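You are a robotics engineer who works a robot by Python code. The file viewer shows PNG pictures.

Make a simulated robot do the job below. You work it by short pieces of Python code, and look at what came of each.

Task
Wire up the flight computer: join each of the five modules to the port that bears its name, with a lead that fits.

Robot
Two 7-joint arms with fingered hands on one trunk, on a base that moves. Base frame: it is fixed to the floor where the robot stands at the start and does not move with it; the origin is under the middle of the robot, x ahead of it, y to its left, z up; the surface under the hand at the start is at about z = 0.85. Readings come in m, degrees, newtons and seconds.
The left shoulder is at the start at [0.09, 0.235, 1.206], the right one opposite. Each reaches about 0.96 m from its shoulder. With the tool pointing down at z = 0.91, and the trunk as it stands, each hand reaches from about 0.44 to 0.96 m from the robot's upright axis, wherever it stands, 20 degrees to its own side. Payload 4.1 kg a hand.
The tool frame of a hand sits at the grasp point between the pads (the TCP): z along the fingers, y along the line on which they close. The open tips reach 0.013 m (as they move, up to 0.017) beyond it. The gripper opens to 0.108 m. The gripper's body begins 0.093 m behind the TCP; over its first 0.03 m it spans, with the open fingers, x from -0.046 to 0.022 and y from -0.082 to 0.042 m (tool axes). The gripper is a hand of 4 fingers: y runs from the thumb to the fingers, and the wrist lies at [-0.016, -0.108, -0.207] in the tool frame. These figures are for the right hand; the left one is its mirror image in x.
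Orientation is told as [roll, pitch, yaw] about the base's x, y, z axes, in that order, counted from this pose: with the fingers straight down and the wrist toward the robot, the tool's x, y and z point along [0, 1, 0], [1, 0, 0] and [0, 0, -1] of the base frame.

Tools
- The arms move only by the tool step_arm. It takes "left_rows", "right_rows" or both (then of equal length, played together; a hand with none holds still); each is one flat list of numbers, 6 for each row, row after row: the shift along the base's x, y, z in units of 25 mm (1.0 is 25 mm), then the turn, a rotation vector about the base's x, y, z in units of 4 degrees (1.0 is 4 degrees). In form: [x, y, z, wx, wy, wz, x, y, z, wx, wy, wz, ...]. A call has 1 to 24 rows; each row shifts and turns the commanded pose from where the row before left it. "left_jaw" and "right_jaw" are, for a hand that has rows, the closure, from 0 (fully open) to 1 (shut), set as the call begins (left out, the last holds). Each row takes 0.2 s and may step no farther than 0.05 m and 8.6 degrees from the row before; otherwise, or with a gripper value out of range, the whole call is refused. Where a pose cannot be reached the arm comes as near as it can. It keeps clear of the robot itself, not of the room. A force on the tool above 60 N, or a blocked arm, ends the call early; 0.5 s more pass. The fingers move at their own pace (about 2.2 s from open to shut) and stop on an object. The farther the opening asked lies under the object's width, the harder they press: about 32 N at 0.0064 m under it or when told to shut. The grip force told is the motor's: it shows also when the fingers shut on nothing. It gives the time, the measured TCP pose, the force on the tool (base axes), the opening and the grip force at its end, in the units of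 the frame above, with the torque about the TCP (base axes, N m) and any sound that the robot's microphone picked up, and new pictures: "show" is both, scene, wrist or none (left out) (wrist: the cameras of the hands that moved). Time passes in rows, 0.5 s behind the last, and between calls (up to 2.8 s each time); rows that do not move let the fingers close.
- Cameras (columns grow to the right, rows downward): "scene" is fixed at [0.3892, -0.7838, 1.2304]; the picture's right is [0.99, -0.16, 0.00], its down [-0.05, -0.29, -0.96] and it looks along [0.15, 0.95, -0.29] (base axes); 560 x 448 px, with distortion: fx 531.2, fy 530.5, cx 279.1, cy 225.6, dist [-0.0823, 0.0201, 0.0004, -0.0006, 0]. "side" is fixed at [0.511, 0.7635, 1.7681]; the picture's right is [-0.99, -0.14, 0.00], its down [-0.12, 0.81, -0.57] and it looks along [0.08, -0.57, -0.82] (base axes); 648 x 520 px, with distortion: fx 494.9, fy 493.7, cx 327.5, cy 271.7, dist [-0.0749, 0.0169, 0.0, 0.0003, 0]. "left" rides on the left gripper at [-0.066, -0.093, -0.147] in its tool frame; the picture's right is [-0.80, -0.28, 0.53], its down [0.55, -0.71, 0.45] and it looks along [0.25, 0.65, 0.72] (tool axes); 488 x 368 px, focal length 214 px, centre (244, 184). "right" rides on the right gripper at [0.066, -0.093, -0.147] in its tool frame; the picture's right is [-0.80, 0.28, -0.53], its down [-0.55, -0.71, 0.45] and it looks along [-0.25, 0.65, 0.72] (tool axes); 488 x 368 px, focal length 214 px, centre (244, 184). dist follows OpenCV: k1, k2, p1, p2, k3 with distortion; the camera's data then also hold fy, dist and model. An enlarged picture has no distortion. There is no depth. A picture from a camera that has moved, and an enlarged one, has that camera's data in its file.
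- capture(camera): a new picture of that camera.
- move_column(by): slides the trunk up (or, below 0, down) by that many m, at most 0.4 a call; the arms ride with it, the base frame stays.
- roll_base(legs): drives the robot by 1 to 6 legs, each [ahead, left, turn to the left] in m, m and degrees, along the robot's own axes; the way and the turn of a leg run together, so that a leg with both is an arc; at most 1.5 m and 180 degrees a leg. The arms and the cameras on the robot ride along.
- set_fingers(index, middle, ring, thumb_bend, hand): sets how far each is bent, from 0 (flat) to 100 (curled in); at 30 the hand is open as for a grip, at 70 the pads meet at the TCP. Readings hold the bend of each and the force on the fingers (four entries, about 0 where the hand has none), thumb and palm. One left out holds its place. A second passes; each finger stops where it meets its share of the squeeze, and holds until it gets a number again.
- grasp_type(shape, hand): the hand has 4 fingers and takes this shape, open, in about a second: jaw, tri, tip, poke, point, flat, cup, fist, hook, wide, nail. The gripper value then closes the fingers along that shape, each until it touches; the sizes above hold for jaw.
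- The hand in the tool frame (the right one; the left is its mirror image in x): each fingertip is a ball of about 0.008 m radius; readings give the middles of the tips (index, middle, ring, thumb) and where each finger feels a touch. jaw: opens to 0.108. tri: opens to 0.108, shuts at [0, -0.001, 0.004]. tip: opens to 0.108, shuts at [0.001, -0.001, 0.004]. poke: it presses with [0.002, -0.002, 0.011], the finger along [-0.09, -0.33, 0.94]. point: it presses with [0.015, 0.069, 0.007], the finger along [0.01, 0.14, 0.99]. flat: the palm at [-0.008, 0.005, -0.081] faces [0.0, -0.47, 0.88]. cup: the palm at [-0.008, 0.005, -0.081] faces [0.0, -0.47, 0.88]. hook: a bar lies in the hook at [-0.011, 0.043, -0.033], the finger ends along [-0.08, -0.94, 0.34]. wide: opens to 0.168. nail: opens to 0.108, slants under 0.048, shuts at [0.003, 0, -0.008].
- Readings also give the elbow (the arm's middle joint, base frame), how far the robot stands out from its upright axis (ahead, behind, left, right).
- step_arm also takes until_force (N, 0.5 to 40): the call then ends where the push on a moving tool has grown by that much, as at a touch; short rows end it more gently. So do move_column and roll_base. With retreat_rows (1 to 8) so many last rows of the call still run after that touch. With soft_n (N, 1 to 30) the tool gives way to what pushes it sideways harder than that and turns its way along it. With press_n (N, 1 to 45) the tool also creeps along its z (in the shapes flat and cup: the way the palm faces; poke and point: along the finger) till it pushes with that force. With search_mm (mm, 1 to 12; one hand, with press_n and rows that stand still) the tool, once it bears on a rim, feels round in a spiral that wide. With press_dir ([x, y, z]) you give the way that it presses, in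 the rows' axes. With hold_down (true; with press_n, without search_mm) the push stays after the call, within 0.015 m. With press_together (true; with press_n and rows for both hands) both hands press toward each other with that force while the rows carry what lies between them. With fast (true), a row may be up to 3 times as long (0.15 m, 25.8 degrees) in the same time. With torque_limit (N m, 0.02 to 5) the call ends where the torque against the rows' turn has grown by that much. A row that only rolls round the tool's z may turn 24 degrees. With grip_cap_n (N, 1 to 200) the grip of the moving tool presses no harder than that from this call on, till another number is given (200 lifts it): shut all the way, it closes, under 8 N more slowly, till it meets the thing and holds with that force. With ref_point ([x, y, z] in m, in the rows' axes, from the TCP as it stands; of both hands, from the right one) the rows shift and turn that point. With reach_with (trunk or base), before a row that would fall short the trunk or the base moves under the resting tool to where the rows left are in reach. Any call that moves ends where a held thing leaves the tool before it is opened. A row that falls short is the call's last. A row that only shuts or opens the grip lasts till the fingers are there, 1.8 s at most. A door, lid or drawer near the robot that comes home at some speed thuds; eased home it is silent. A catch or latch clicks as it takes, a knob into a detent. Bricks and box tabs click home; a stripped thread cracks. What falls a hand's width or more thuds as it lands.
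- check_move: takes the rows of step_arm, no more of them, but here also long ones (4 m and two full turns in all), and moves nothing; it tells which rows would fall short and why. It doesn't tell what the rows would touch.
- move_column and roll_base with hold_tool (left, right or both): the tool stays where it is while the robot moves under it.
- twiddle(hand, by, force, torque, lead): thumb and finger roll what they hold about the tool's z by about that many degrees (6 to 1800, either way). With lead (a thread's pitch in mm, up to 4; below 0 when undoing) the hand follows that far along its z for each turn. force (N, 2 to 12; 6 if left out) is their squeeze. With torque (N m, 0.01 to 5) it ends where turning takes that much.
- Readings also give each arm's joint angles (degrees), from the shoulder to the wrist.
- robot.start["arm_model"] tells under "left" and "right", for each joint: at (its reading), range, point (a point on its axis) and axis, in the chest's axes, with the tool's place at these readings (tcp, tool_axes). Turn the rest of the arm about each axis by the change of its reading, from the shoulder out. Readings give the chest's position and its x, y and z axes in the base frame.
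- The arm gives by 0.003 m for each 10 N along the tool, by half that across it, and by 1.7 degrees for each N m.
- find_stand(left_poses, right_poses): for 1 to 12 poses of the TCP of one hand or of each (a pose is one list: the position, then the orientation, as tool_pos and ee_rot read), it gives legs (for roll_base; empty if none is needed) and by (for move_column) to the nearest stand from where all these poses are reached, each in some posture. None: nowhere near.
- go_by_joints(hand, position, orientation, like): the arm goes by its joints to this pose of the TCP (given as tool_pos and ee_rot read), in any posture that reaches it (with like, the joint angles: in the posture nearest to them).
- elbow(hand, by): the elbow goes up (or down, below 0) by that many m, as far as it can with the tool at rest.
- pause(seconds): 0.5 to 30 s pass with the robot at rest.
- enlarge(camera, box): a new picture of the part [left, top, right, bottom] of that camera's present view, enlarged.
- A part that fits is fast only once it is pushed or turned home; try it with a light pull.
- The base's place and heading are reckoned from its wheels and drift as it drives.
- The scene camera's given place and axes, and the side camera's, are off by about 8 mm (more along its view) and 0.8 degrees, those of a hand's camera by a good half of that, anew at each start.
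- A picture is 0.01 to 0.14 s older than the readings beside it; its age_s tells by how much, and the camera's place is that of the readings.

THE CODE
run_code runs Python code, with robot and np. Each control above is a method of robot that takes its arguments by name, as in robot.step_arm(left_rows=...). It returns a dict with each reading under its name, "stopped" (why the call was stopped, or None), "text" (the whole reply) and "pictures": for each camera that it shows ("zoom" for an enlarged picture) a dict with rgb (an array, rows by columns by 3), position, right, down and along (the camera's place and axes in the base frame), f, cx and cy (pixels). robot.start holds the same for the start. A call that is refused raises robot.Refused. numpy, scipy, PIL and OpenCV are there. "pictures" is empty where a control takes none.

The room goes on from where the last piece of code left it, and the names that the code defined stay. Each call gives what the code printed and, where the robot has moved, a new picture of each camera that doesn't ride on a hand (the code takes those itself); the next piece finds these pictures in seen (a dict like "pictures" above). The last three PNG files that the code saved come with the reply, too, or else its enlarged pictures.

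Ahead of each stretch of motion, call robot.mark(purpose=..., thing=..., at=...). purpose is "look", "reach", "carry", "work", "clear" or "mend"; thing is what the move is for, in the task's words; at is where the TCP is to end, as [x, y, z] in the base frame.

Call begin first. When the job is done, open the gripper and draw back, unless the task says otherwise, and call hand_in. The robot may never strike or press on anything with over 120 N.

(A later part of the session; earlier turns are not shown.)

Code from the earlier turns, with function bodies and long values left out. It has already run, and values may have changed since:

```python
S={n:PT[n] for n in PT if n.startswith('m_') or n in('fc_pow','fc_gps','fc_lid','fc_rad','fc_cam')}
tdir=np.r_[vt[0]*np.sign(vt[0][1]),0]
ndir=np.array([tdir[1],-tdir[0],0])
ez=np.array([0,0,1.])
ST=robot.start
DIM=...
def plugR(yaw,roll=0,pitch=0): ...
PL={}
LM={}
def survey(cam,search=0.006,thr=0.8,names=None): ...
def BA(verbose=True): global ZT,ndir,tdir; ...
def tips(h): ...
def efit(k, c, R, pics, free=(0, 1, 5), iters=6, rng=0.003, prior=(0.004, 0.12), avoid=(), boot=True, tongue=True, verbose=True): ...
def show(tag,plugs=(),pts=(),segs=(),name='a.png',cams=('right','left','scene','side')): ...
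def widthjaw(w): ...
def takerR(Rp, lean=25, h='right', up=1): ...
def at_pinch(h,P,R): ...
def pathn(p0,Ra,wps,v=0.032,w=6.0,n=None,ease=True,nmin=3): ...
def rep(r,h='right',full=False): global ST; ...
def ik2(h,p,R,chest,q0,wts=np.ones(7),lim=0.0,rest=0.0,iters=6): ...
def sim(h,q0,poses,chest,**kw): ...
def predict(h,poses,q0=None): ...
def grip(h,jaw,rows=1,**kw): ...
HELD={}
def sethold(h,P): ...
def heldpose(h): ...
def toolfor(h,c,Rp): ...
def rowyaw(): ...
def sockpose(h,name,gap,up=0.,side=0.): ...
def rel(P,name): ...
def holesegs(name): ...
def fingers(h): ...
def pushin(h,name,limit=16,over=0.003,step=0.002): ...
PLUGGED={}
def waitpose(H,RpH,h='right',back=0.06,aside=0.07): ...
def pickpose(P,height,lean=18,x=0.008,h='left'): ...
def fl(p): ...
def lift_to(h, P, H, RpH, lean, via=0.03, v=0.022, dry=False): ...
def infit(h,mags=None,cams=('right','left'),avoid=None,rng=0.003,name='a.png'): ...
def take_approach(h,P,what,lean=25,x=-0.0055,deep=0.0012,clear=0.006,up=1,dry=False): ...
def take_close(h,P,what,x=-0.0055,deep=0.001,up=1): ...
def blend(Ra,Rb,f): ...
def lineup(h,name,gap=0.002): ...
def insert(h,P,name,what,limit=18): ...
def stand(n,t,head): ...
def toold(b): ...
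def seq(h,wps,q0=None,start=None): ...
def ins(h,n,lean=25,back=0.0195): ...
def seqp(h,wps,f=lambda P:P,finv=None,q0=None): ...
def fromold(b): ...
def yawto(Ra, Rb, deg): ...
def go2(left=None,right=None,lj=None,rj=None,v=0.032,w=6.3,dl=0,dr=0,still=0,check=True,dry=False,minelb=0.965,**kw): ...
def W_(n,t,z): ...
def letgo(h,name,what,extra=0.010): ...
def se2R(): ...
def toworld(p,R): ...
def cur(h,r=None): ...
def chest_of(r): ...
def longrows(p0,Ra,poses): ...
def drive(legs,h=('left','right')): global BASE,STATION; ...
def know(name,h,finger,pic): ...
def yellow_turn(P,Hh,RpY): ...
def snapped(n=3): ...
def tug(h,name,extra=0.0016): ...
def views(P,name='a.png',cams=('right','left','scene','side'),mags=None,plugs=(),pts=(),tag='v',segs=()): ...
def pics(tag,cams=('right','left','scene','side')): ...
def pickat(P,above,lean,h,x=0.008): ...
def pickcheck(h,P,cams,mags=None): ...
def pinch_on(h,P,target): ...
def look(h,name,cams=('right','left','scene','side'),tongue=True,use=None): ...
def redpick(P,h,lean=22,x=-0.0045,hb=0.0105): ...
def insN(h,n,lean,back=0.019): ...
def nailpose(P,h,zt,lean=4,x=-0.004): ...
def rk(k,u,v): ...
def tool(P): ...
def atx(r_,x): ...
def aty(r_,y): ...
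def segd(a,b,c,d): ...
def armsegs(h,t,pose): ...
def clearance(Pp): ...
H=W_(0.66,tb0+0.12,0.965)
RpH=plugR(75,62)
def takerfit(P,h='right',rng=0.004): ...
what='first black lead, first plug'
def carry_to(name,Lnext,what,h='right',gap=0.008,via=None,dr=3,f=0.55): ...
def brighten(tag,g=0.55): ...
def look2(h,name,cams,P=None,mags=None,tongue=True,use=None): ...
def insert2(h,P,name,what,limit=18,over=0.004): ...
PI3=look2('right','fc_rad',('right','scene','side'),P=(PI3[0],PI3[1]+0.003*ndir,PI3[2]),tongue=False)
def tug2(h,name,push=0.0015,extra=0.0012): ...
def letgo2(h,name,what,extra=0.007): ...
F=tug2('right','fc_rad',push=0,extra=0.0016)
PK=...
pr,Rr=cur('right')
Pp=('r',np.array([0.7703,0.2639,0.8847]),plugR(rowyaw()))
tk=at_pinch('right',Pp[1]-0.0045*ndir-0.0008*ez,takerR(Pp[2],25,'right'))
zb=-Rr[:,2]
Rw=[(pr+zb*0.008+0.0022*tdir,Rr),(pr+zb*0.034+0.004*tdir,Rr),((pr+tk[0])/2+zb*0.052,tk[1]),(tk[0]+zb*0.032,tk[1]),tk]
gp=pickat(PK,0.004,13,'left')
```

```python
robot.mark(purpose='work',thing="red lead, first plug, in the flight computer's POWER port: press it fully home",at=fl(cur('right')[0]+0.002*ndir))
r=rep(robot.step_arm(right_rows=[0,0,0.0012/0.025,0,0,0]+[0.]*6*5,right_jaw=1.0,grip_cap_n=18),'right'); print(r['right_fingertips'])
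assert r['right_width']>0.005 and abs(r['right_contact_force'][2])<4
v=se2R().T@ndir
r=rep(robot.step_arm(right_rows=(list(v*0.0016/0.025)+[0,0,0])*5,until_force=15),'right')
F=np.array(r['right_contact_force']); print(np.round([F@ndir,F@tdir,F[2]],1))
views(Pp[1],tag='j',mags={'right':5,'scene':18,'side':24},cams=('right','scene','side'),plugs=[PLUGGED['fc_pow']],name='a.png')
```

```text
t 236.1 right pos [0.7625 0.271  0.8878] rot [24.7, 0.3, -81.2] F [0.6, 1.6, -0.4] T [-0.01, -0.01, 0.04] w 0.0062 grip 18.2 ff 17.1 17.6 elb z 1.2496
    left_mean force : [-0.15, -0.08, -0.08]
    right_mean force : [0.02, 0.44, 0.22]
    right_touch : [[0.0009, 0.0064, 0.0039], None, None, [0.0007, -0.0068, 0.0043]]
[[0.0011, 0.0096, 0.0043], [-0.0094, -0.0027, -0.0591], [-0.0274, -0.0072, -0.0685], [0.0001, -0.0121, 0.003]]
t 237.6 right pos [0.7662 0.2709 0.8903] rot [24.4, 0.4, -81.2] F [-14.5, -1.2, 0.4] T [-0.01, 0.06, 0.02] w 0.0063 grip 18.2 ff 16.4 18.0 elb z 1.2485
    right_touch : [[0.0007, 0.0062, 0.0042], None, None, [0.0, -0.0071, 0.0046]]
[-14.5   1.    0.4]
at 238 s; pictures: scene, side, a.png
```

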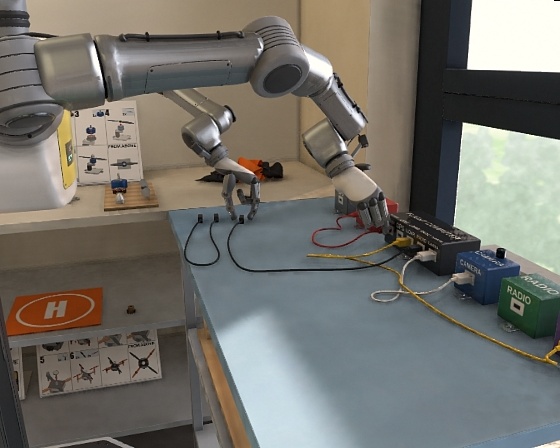

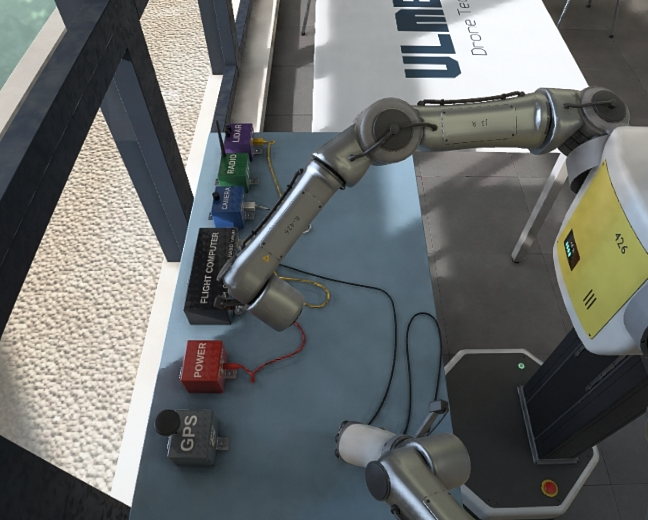

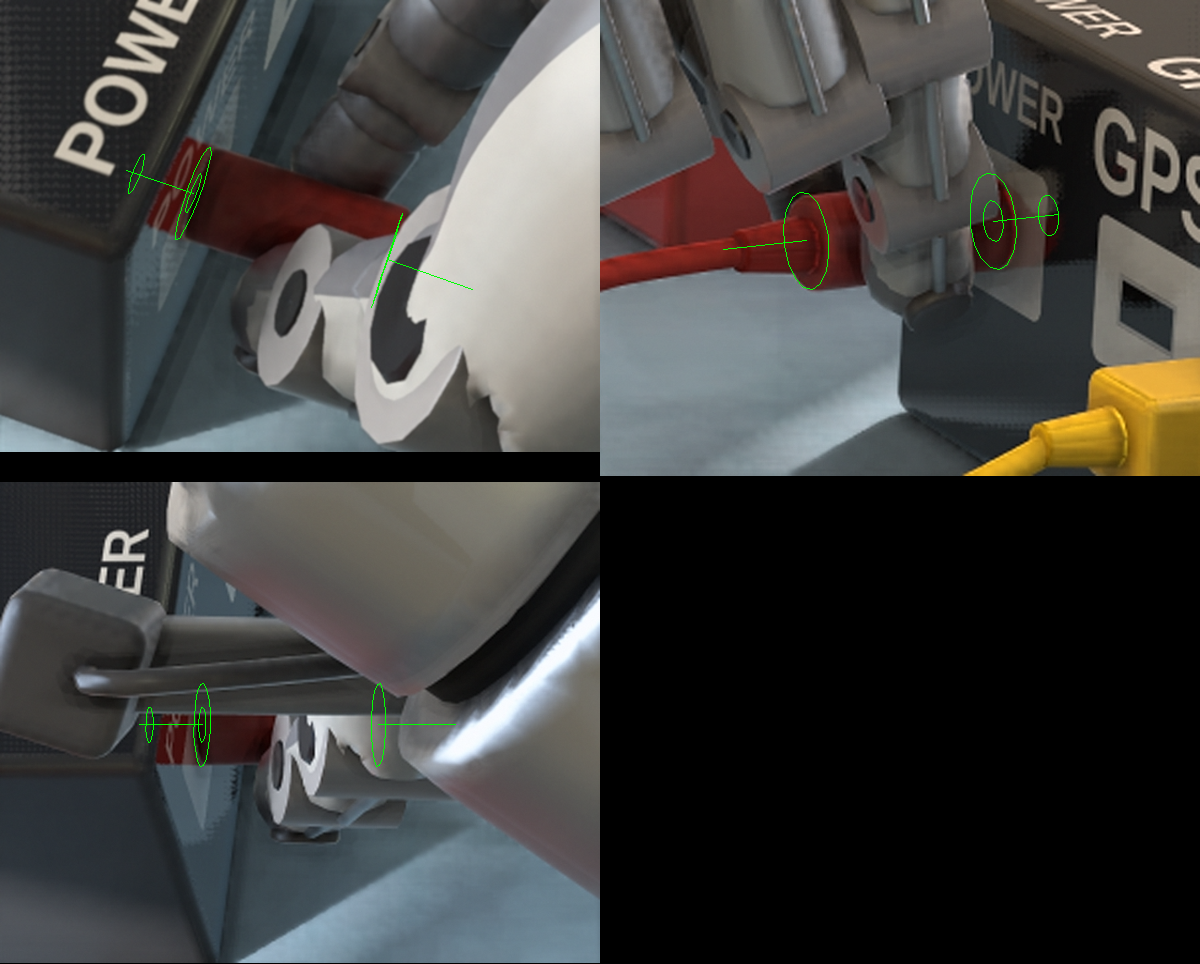

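```python
robot.mark(purpose='clear',thing='red lead, first plug',at=fl(cur('right')[0]+0.03*ez))
r=rep(robot.step_arm(right_rows=(list(-v*0.003/0.025)+[0,0,0])*2+[0.]*6*3,right_jaw=widthjaw(0.026),grip_cap_n=200),'right')
PK=pickcheck('left',PK,('left','scene'),mags={'scene':12})
```

```text
t 239.1 right pos [0.7645 0.2691 0.8887] rot [24.6, 0.2, -81.2] F [-0.7, 0.2, 0.2] T [0.0, -0.01, 0.0] w 0.0255 grip 0.1 ff 0.1 0.0 elb z 1.2503
    left_mean force : [-0.43, 0.03, 0.0]
    right_mean force : [0.32, 0.26, -0.12]
fit k [0.4774 0.4899 0.8589] yaw,pitch,roll [82.5 -0.  90. ] n 106 inl 0.90
left balls in plug frame [[8.2, 3.1, 20.5], [9.6, 4.6, -19.5]] middle [8.9 3.9 0.5]
at 239 s; pictures: scene, side, a.png
```

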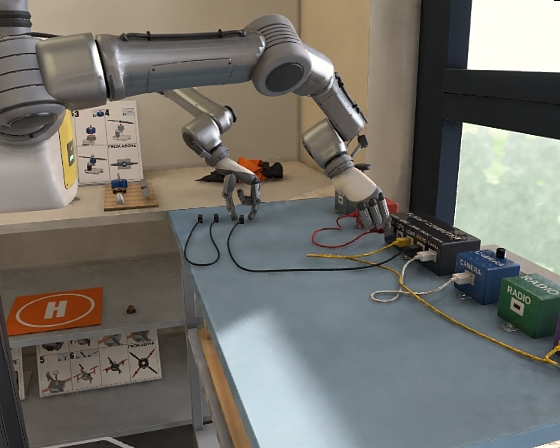

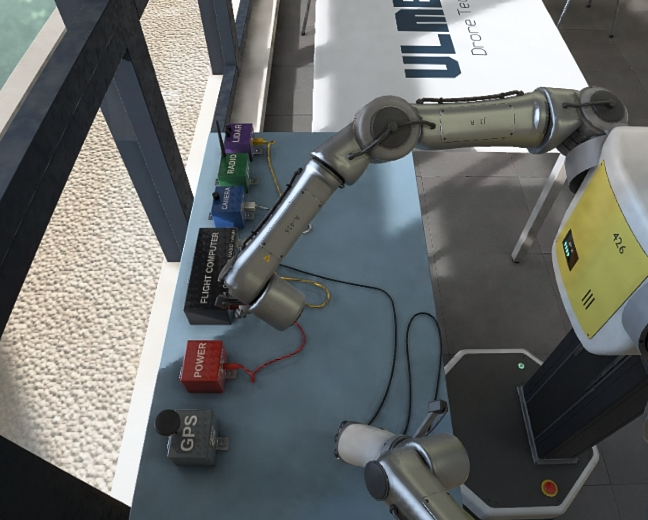

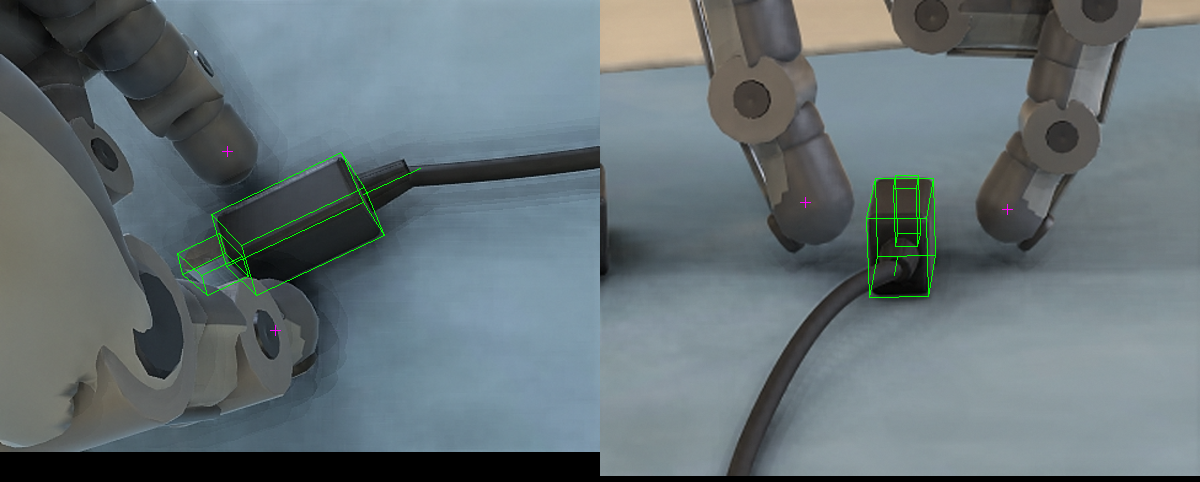

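```python
pinch_on('left',PK,[0.0085,0.0038,0.0005])
what='first black lead, second plug'
def lift_meet(P,H,RpH,what,dl=4,side=0.):
    sethold('left',P); pl,Rl=cur('left'); pr,Rr=cur('right'); wp=waitpose(H,RpH)
    Lw=[(pl+0.03*ez,Rl),toolfor('left',H,RpH)]
    Rw=[(pr-Rr[:,2]*0.04,Rr),wp]
    kw=dict(v=dict(left=0.02,right=[0.018,0.028]),dl=dl)
    assert clearance(go2(Lw,Rw,dry=True,**kw))>0.035
    robot.mark(purpose='carry',thing=what+', to the right hand',at=fl(H))
    return go2(Lw,Rw,rj=widthjaw(0.029),**kw)
lift_meet(PK,H,RpH,what,dl=7)
PH=infit('left')
views(S['fc_pow']-0.012*ndir,tag='j',mags={'scene':22,'side':26},cams=('scene','side'),name='b.png')
P=efit(*PLUGGED['fc_pow'],pics('j'),free=range(6),tongue=False,rng=0.002); _=rel(P,'fc_pow')
```

```text
t 240.6 left pos [0.476  0.5054 0.8664] rot [-12.8, 0.3, -6.9] F [-0.4, 0.3, -0.3] T [-0.01, 0.02, -0.01] w 0.006 grip 32.4 ff 29.7 29.7 elb z 1.2345
    left_mean force : [-0.18, 0.12, 0.17]
    left_touch : [[-0.0008, 0.0071, 0.0034], None, None, [-0.001, -0.0052, 0.0038]]
    right_mean force : [-0.15, 0.07, 0.1]
held left [-7.6 -1.9  8.9] [89.9 12.9 89.5]
   predict left 19 [  67.   71.  -71.  119. -150.   30. -104.] elb 1.205 err 0.0 margin 14
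   predict right 19 [  82.   42.  -84.   69.  -55.   70. -103.] elb 1.207 err 0.0 margin 31
   arm gap mm [174, 178, 181, 202, 224, 245, 261, 257, 252, 246, 237, 223, 205, 184, 159, 131, 103, 85, 78]
   predict left 19 [  67.   71.  -71.  119. -150.   30. -104.] elb 1.205 err 0.0 margin 14
   predict right 19 [  82.   42.  -84.   69.  -55.   70. -103.] elb 1.207 err 0.0 margin 31
t 245.0 left pos [0.6066 0.4268 0.9722] rot [-13.1, -27.7, -14.3] F [-0.8, -0.1, 0.3] T [-0.02, 0.0, -0.02] w 0.006 grip 32.1 ff 29.6 29.7 elb z 1.2051
t 245.0 right pos [0.6287 0.308  0.9899] rot [25.7, 62.3, -13.8] F [0.6, 0.3, 0.3] T [0.0, -0.01, -0.03] w 0.0271 grip 0.0 ff 0.1 0.0 elb z 1.2088
    left_touch : [[-0.0006, 0.0073, 0.0043], None, None, [-0.0008, -0.0048, 0.003]]
   err left [ 2.8 -0.9  1.8] deg [-0.19 -0.07  0.09] q [66.3, 71.1, -70.4, 119.4, -150.4, 30.4, -103.3]
   err right [ 1.3  1.2 -1.7] deg [ 0.27  0.11 -0.1 ] q [82.0, 42.5, -84.0, 69.7, -55.3, 69.7, -102.5]
fit k [0.6114 0.4098 0.968 ] yaw,pitch,roll [73.6  1.8 63.5] n 55 inl 0.98
left balls in plug frame [[7.7, 2.8, 9.5], [7.2, 3.9, -11.7]]
held left [-7.8  1.2  9.1] [87.6 13.9 91.6]
fit r [0.7714 0.2647 0.8855] yaw,pitch,roll [ 9.4  0.2 -0. ] n 88 inl 0.99
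tip rel fc_pow n 9.6 t -0.0 z -0.0 mm yaw,pitch,roll [ 1.   0.2 -0. ]
at 245 s; pictures: scene, side, a.png, b.png
```

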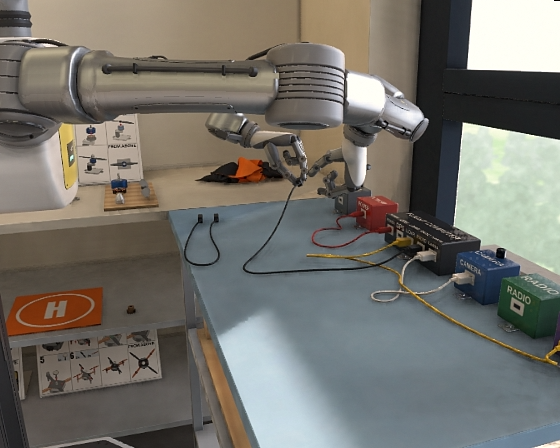

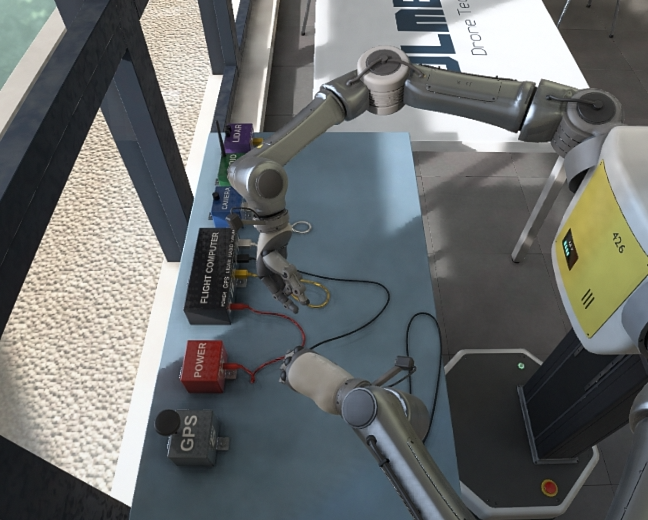

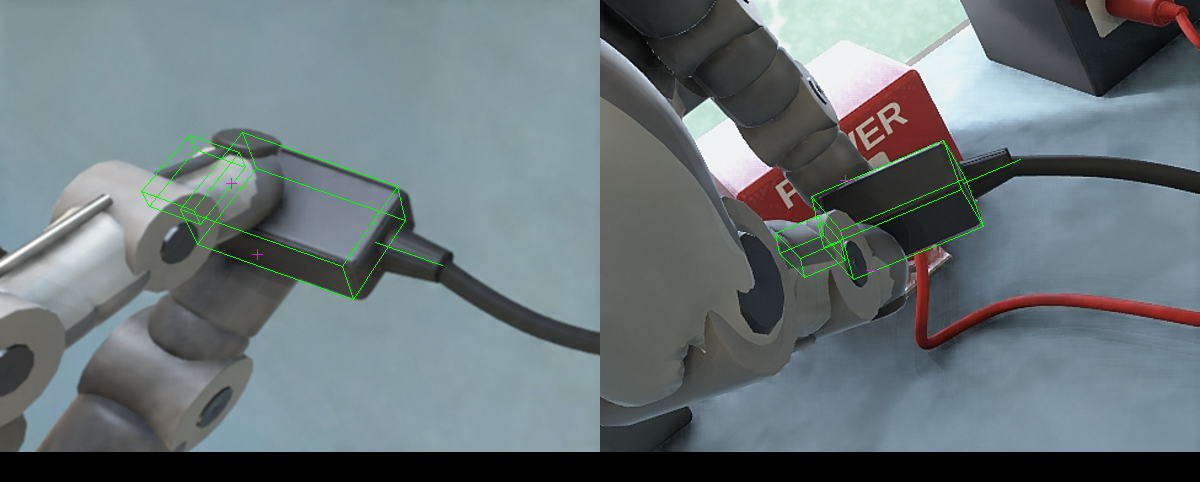

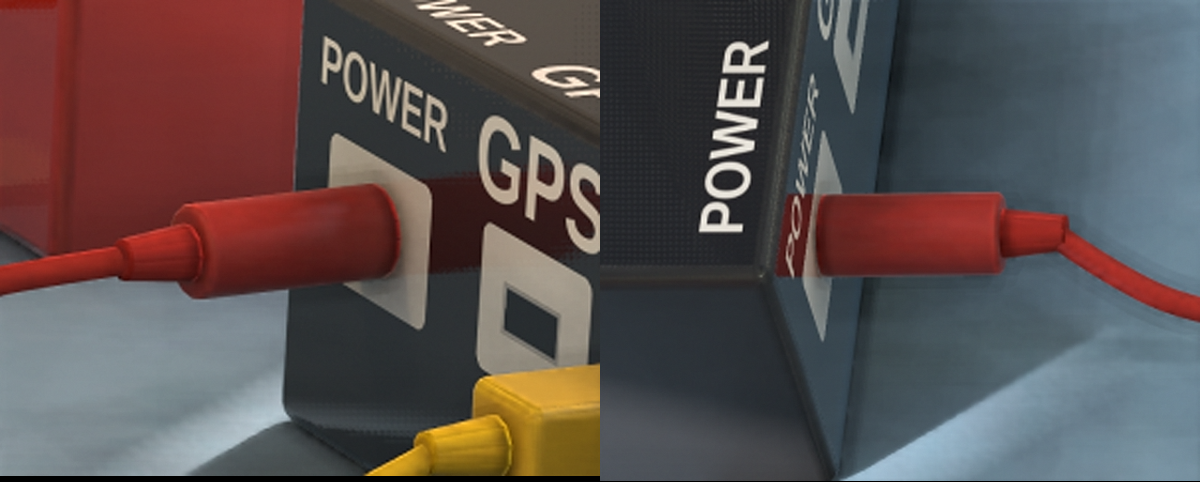

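```python
PH2=take_approach('right',PH,what,x=-0.008)
```

```text
predict right 8 [ 82.  30. -85.  62. -55.  65. -98.] elb 1.184 err 0.0 margin 45
t 247.3 right pos [0.6085 0.4071 0.9674] rot [28.7, 63.6, -12.6] F [0.1, 0.2, 0.1] T [-0.02, 0.01, 0.0] w 0.0271 grip 0.1 ff 0.1 0.0 elb z 1.1897
    left_touch : [[-0.0011, 0.0067, 0.0043], None, None, [-0.0011, -0.005, 0.0032]]
   err right [ 0.2 -0.2 -1.9] deg [-0.1  -0.1   0.14] q [82.8, 30.6, -85.2, 63.4, -55.3, 64.4, -97.7]
fit k [0.6112 0.4088 0.9683] yaw,pitch,roll [73.6  1.6 63.5] n 35 inl 0.91
right balls in plug frame [[-6.8, -23.1, -1.7], [-7.5, 19.3, -1.6]] middle [-7.2 -1.9 -1.7]
at 247 s; pictures: scene, side, a.png
```

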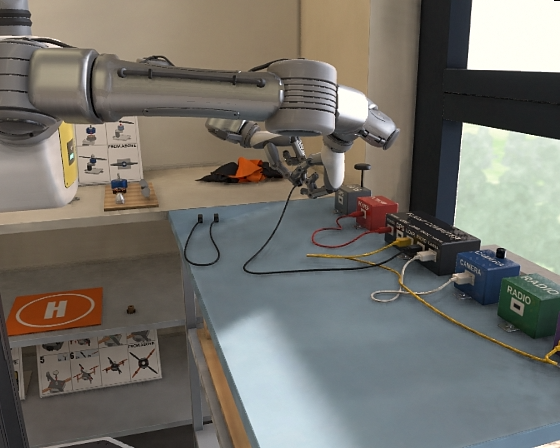

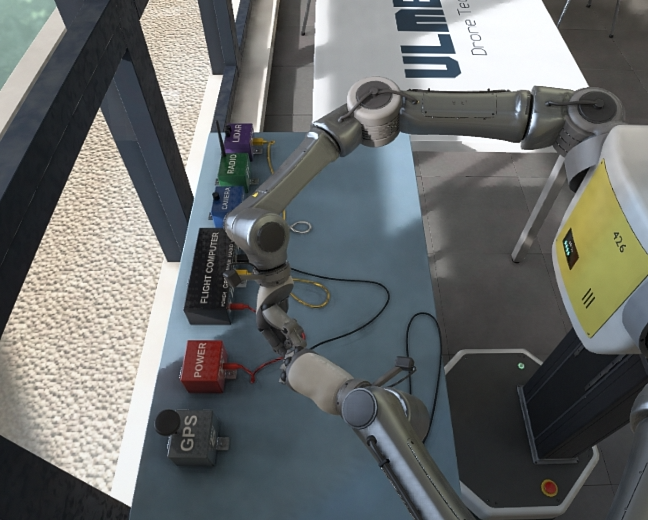

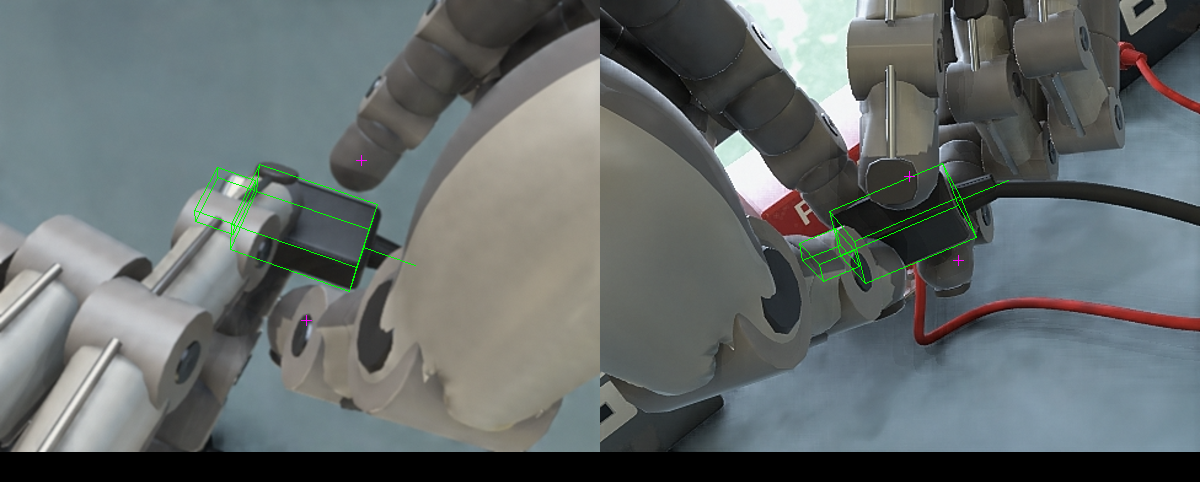

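```python
def take_close2(h,P,what,tgt=(-0.0075,-0.0014,-0.0012),real=(-0.0018,-0.002,0),tol=0.0013):
    k,c,Rp=P; o='left' if h=='right' else 'right'
    m=(tips(h)[[0,3]].mean(0)-c)@Rp; d=se2R().T@Rp@(np.array(tgt)-m)
    if np.linalg.norm(d)>tol: r=rep(robot.step_arm(**{h+'_rows':list(d/0.025)+[0.]*3+[0.]*30,h+'_jaw':1.0}),h)
    else: r=grip(h,1.0)
    assert DIM[k]['W']-0.009<r[h+'_width']<DIM[k]['W'] and r[h+'_finger_force']>10
    sethold(h,(k,c+Rp@np.array(real)*0.7,Rp)); HELD.pop(o)
    robot.mark(purpose='clear',thing=what+': the other hand lets go',at=fl(cur(o)[0]))
    grip(o,widthjaw(DIM[k]['T']+0.013))
take_close2('right',PH2,what)
gp=pickat(PL['k3'],0.005,13,'left')
r=carry_to('m_rad',[(gp[0]+0.04*ez,gp[1])],what+", to the RADIO module",via=W_(0.69,-0.05,0.97),f=0.7)
survey('right'); BA(1)
PI=look2('right','m_rad',('right','scene','side'))
```

```text
t 248.8 right pos [0.6082 0.4072 0.9674] rot [28.7, 63.6, -12.6] F [-0.3, -0.2, -0.1] T [-0.03, 0.03, 0.01] w 0.0099 grip 32.1 ff 29.4 29.4 elb z 1.1897
    left_mean force : [0.08, -0.01, -0.07]
    left_touch : [[-0.0007, 0.007, 0.0041], None, None, [-0.0016, -0.0042, 0.0029]]
    right_mean force : [0.08, 0.2, -0.11]
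    right_touch : [[0.0017, 0.0082, 0.0045], None, None, [0.0006, -0.0091, 0.0028]]
held right [ 5.8 -1.2  4.3] [ 89.9 -24.9   0.1]
t 250.3 left pos [0.6065 0.4273 0.9721] rot [-13.0, -27.8, -14.1] F [0.5, -0.6, 1.1] T [0.01, 0.02, 0.01] w 0.0216 grip 0.1 ff 0.0 0.0 elb z 1.2052
    left_mean force : [0.38, 0.31, 0.11]
    right_mean force : [-0.49, -0.17, 0.07]
    right_touch : [[0.0005, 0.0078, 0.0041], None, None, [0.0002, -0.0086, 0.0028]]
   predict left 24 [  67.   92.  -85.  134. -130.   38. -106.] elb 1.214 err 0.0 margin 10
   predict right 24 [  91.   60. -116.   76. -116.   63.  -32.] elb 1.185 err 0.0 margin 29
   arm gap mm [-13, -1, 10, 34, 72, 118, 166, 215, 265, 318, 337, 337, 337, 337, 337, 337, 337, 337, 338, 338, 338, 338, 338, 338]
   predict left 24 [  67.   92.  -85.  134. -130.   38. -106.] elb 1.214 err 0.0 margin 10
   predict right 24 [  91.   60. -116.   76. -116.   63.  -32.] elb 1.185 err 0.0 margin 29
t 255.8 left pos [0.4098 0.5255 0.9059] rot [-13.0, -0.1, -0.7] F [-0.2, 0.1, -0.1] T [-0.02, 0.02, 0.01] w 0.0214 grip 0.0 ff 0.1 0.1 elb z 1.2694
t 255.8 right pos [ 0.8086 -0.1309  0.888 ] rot [24.7, 0.0, -81.1] F [0.1, 0.1, -0.1] T [-0.01, 0.0, 0.01] w 0.01 grip 32.2 ff 29.3 29.4 elb z 1.2819
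    right_touch : [[0.0013, 0.0077, 0.0036], None, None, [0.0007, -0.0095, 0.0032]]
   err left [-2.3 -1.4 -0.5] deg [-0.2  -0.05 -0.19] q [67.3, 92.3, -85.1, 135.4, -130.9, 37.6, -105.5]
   err right [-1.8 -1.   1.3] deg [-0.17  0.13  0.06] q [91.4, 60.2, -116.5, 77.0, -115.6, 63.7, -31.3]
right survey m_rad:0.88 t_rad:0.91 t_lid:0.95
BA ZS [0.8533 0.8855 0.9155] sdz 0.0003 rms 0.38 row 8.48 fc_lid [0.7974 0.1842 0.8855]
fit k [ 0.811  -0.1366  0.8863] yaw,pitch,roll [ 9.5 -0.6  0.4] n 71 inl 0.96
tip rel m_rad n -10.6 t 0.8 z 0.5 mm yaw,pitch,roll [ 1.  -0.6  0.4]
at 256 s; pictures: scene, side, b.png, a.png
```

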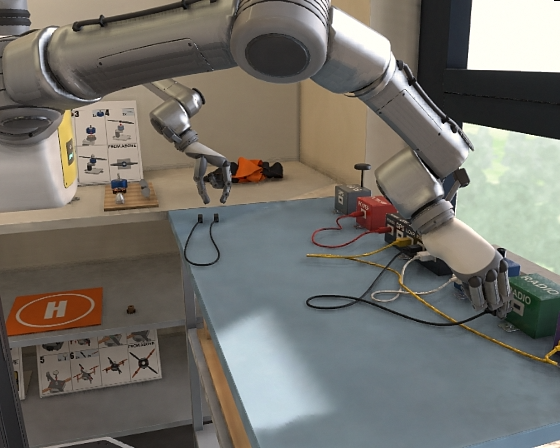

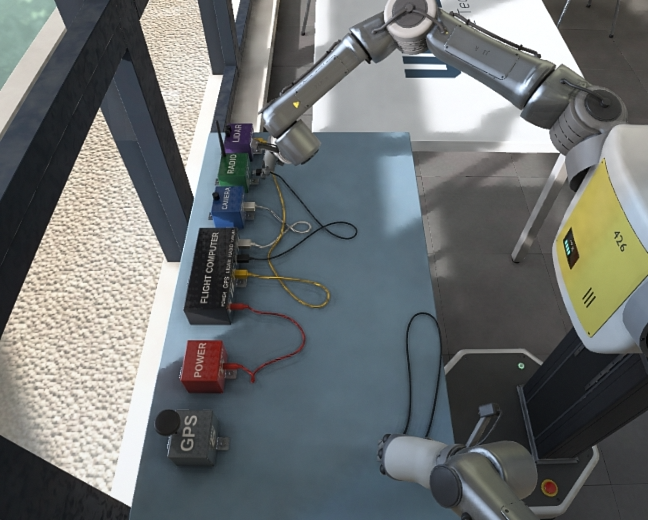

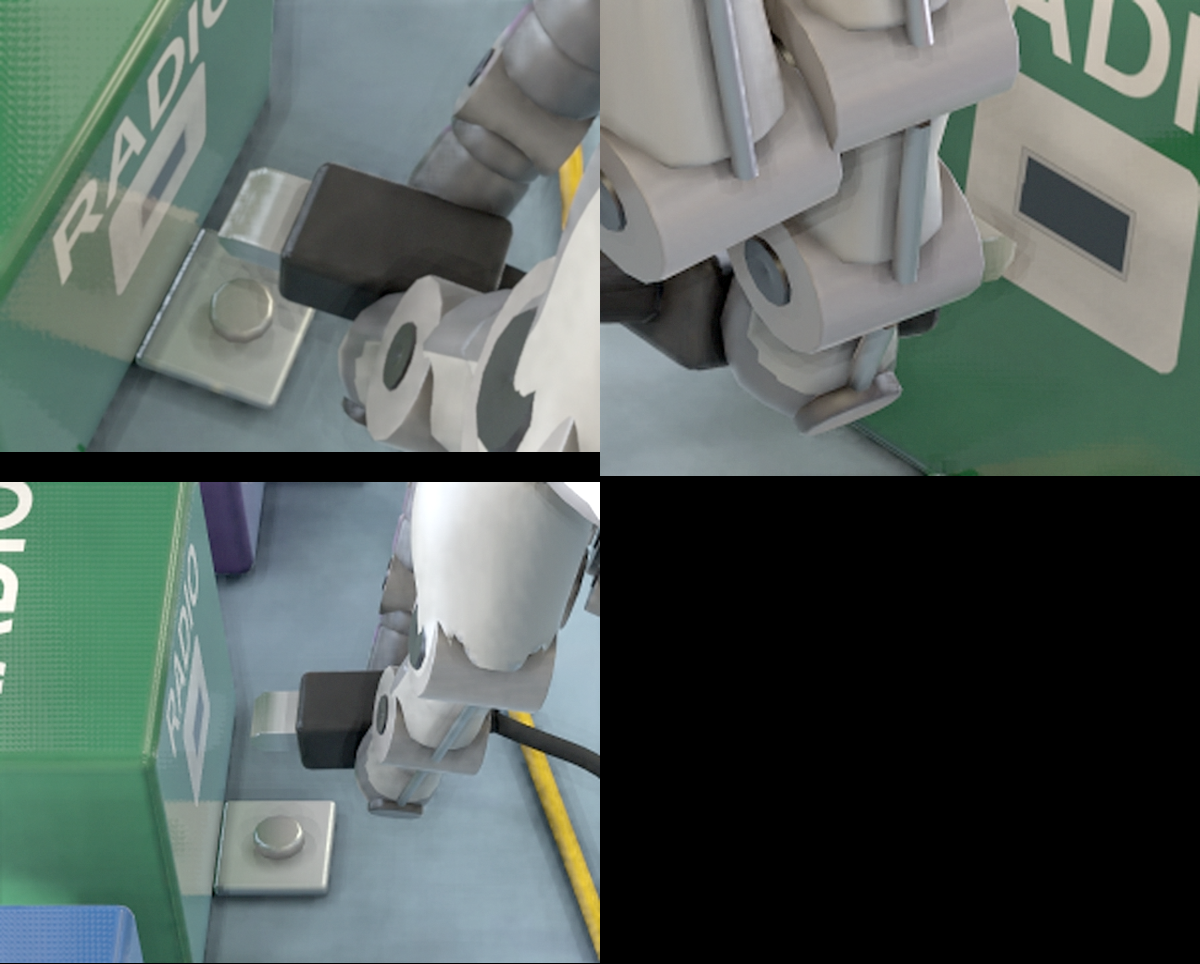

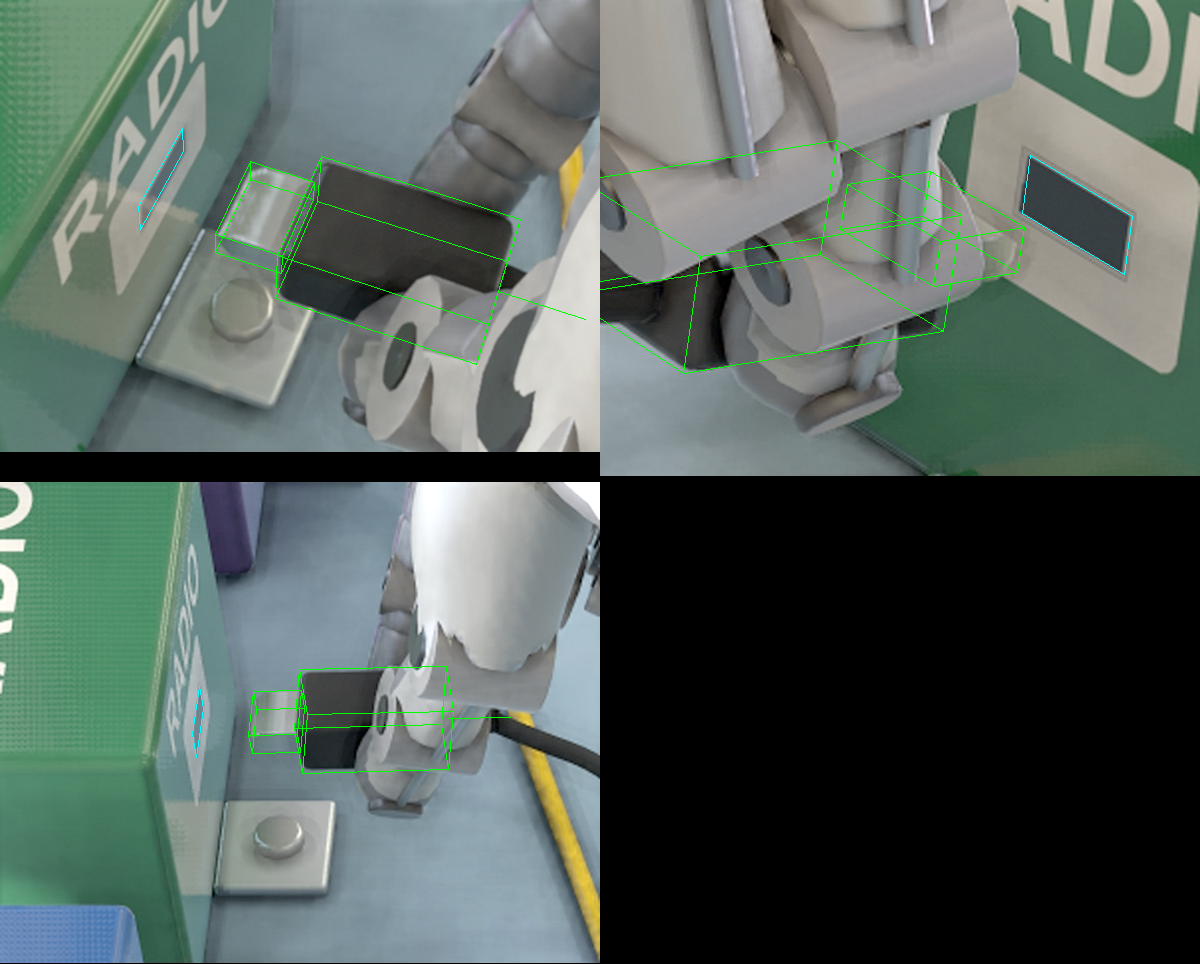

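```python
r=insert2('right',PI,'m_rad',what+", in the RADIO module",limit=21,over=0.0095)
PI3=look2('right','m_rad',('right','scene','side'),P=('k',S['m_rad']-0.0145*ndir,plugR(rowyaw())),tongue=False,mags={'scene':12})
```

```text
held right [ 5.1 -2.   4.5] [ 91.  -25.4   1.1]
tip rel m_rad n -10.6 t 0.8 z 0.5 mm yaw,pitch,roll [ 1.  -0.6  0.4]
tip rel m_rad n -10.6 t 0.8 z 0.5 mm yaw,pitch,roll [ 1.  -0.6  0.4]
t 259.3 right pos [ 0.8274 -0.127   0.8866] rot [25.1, -0.4, -82.0] F [-8.5, -0.1, 0.2] T [-0.03, 0.0, -0.01] w 0.01 grip 31.7 ff 29.7 29.9 elb z 1.2727
   STOPPED: stopped in row 13 (right hand): the force on the tool changed by as much as was asked; the commanded pose now lies on the row's line, as far along as the tool got
    right_touch : [[0.0007, 0.008, 0.0044], None, None, [-0.0003, -0.0087, 0.003]]
    heard : snap
   force n,t,z [-8.4  1.2  0.2]
tip rel m_rad n 10.8 t -0.2 z -0.2 mm yaw,pitch,roll [-0.2 -0.3  0.1]
fit k [ 0.8311 -0.1343  0.8855] yaw,pitch,roll [ 8.5 -0.2  0.3] n 58 inl 0.83
tip rel m_rad n 9.6 t -0.3 z -0.1 mm yaw,pitch,roll [ 0.1 -0.2  0.3]
at 259 s; pictures: scene, side, b.png, a.png
```

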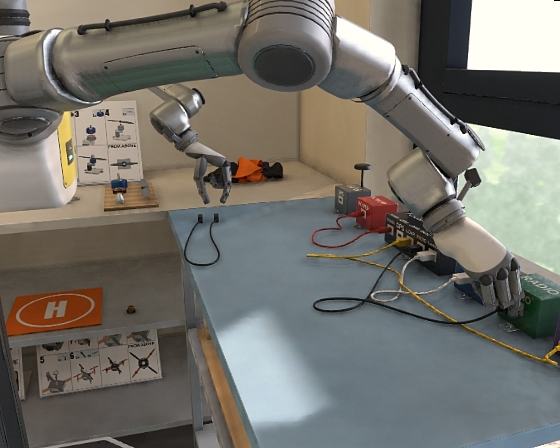

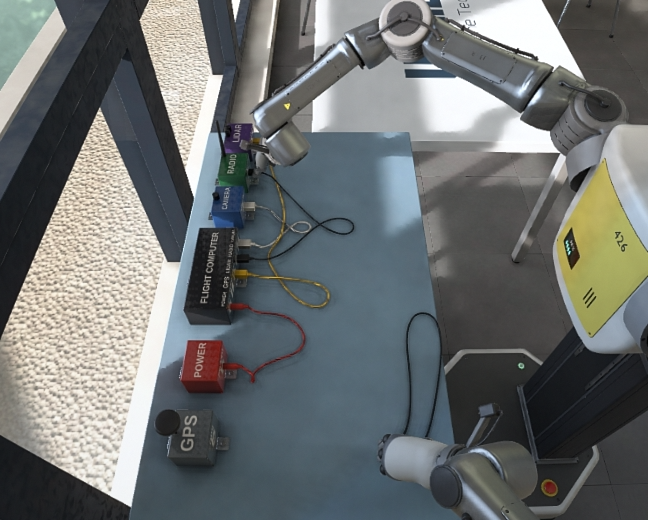

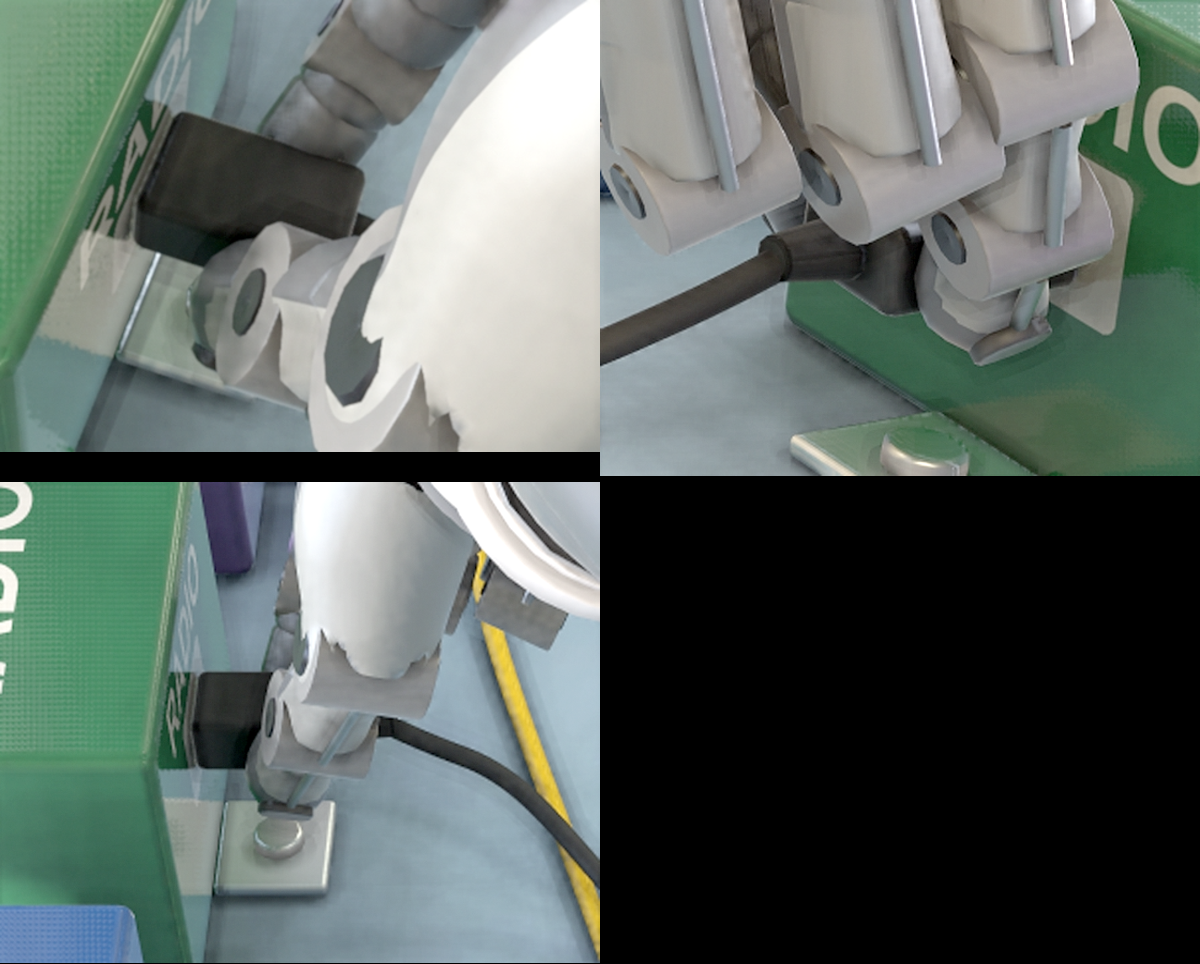

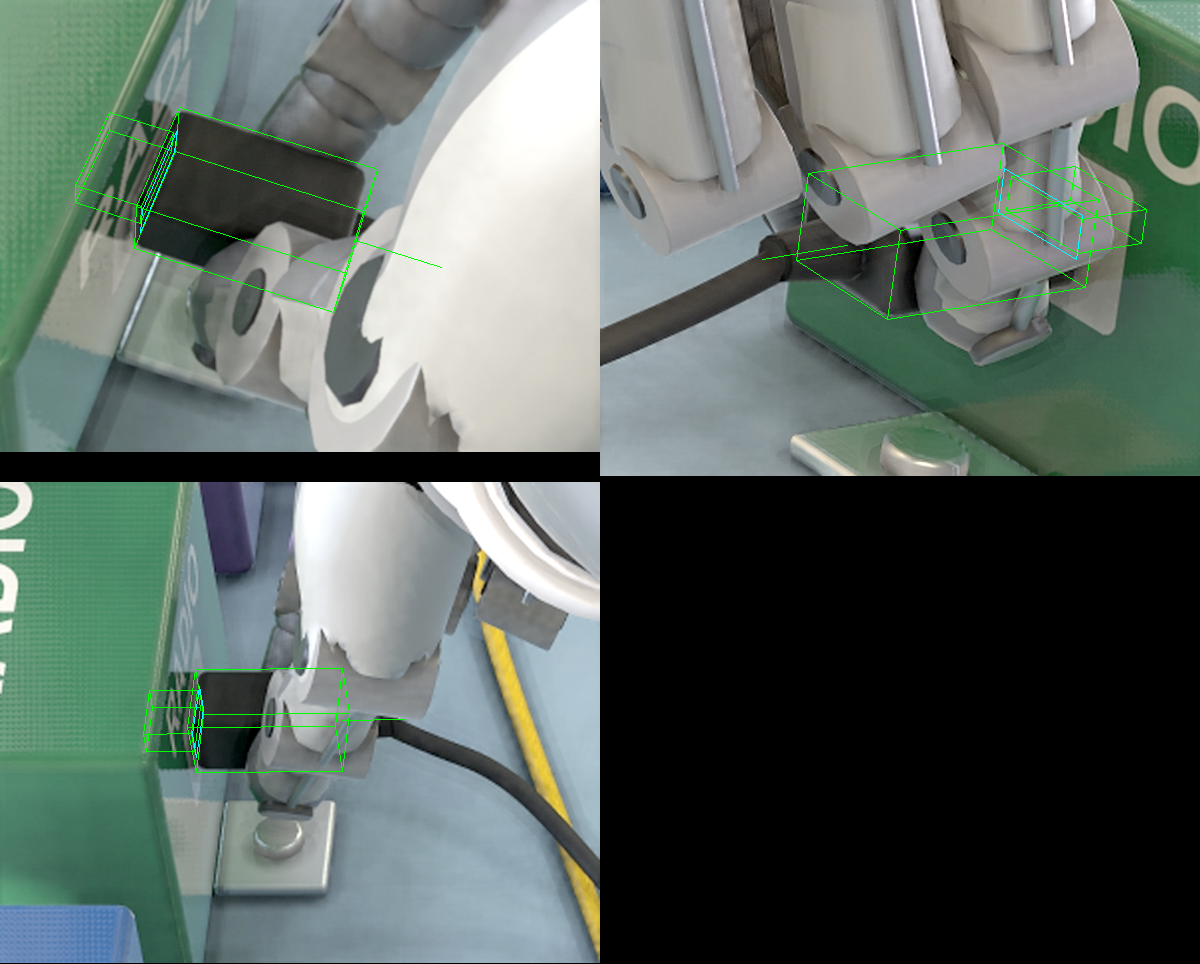

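```python
sethold('right',PI3)
F=tug2('right','m_rad',push=0,extra=0.0018)
assert F>1.2
letgo2('right','m_rad',what,extra=0.011)
views(PL['k3'][1],tag='v',mags={'left':4,'scene':16},cams=('left','scene'))
PK=efit('k',PL['k3'][1],plugR(91,90),pics('v'),free=(0,1,2,5),rng=0.003,iters=8,avoid=fingers('left')); show('v',[PK],name='c.png')
gp=pickat(PK,0.0045,13,'left'); pr,Rr=cur('right'); wp=waitpose(H,RpH)
Rw=[(pr-Rr[:,2]*0.045,Rr),(W_(0.70,-0.05,0.995),blend(Rr,wp[1],0.55)),wp]
what='second black lead, first plug'
robot.mark(purpose='reach',thing=what,at=fl(gp[0]))
go2([gp],Rw,lj=widthjaw(0.0245),rj=widthjaw(0.029),v=dict(left=0.007,right=[0.02,0.034,0.034]),dl=8)
PK=pickcheck('left',PK,('left','right','scene'))
for n in('m_rad','fc_rad'):
    views(S[n]-0.012*ndir,tag='j',mags={'scene':16,'side':24},cams=('scene','side'),name='b.png'); brighten('j')
    P=efit(*PLUGGED[n],pics('j'),free=range(6),tongue=False,rng=0.002); _=rel(P,n)
show('j',[P],name='b.png')
```

```text
held right [ 4.  -1.8  3.9] [ 91.3 -25.3   1.4]
t 260.8 right pos [ 0.8281 -0.1285  0.888 ] rot [25.7, -0.6, -82.1] F [4.8, 0.1, -0.2] T [-0.04, -0.03, -0.01] w 0.0098 grip 31.8 ff 29.9 29.6 elb z 1.2742
    left_mean force : [0.07, 0.33, -0.18]
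    right_mean force : [4.59, 0.1, -0.94]
    right_touch : [[0.0008, 0.0076, 0.0035], None, None, [-0.0004, -0.0088, 0.0029]]
   pulled back 5.0 mm; mean force n,t,z [ 4.6 -0.6 -0.9] last 4.8
t 263.3 right pos [ 0.8264 -0.1272  0.8878] rot [25.5, -0.5, -82.0] F [0.4, 0.1, -0.7] T [0.04, 0.03, 0.0] w 0.0262 grip 0.1 ff 0.0 0.0 elb z 1.2721
    left_mean force : [-0.07, 0.01, -0.27]
    right_mean force : [0.35, -0.03, 0.25]
[[-0.0002, 0.0214, 0.0054], [-0.0093, -0.0041, -0.0517], [-0.0269, -0.008, -0.0607], [-0.0009, -0.0206, 0.0027]]
fit k [0.4145 0.5124 0.859 ] yaw,pitch,roll [89.7 -0.  90. ] n 86 inl 0.98
   predict left 20 [  61.   88.  -84.  133. -139.   38. -100.] elb 1.241 err 0.0 margin 9
   predict right 20 [  85.   43.  -90.   69.  -51.   67. -105.] elb 1.223 err 0.0 margin 31
t 268.4 left pos [0.4109 0.5268 0.8661] rot [-12.9, -0.1, 0.2] F [0.0, -0.7, -0.6] T [0.04, 0.01, -0.02] w 0.0214 grip 0.0 ff 0.0 0.0 elb z 1.2415
t 268.4 right pos [0.6258 0.3065 0.9889] rot [24.9, 62.4, -14.6] F [0.3, -0.5, -0.9] T [0.0, -0.04, -0.05] w 0.0274 grip 0.1 ff 0.1 0.1 elb z 1.2259
   err left [-0.5  3.  -0.4] deg [0.14 0.03 0.02] q [61.1, 88.1, -84.1, 133.9, -140.5, 38.8, -99.4]
   err right [-2.6 -1.2 -3.1] deg [ 0.04  0.12 -0.05] q [84.5, 43.2, -89.9, 70.8, -51.0, 66.5, -104.2]
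fit k [0.4146 0.5141 0.859 ] yaw,pitch,roll [89.5 -0.  90. ] n 143 inl 0.94
left balls in plug frame [[8.8, 2.6, 19.9], [10.3, 4.3, -20.1]] middle [ 9.6  3.4 -0.1]
fit k [ 0.8298 -0.1348  0.8861] yaw,pitch,roll [ 9.3 -0.5  1.8] n 69 inl 0.94
tip rel m_rad n 8.2 t -0.2 z 0.3 mm yaw,pitch,roll [ 0.8 -0.5  1.8]
fit k [0.7908 0.1406 0.8857] yaw,pitch,roll [10.   1.3  1.1] n 105 inl 0.94
tip rel fc_rad n 10.2 t 0.4 z 0.7 mm yaw,pitch,roll [1.5 1.3 1.1]
at 268 s; pictures: scene, side, c.png, a.png, b.png
```

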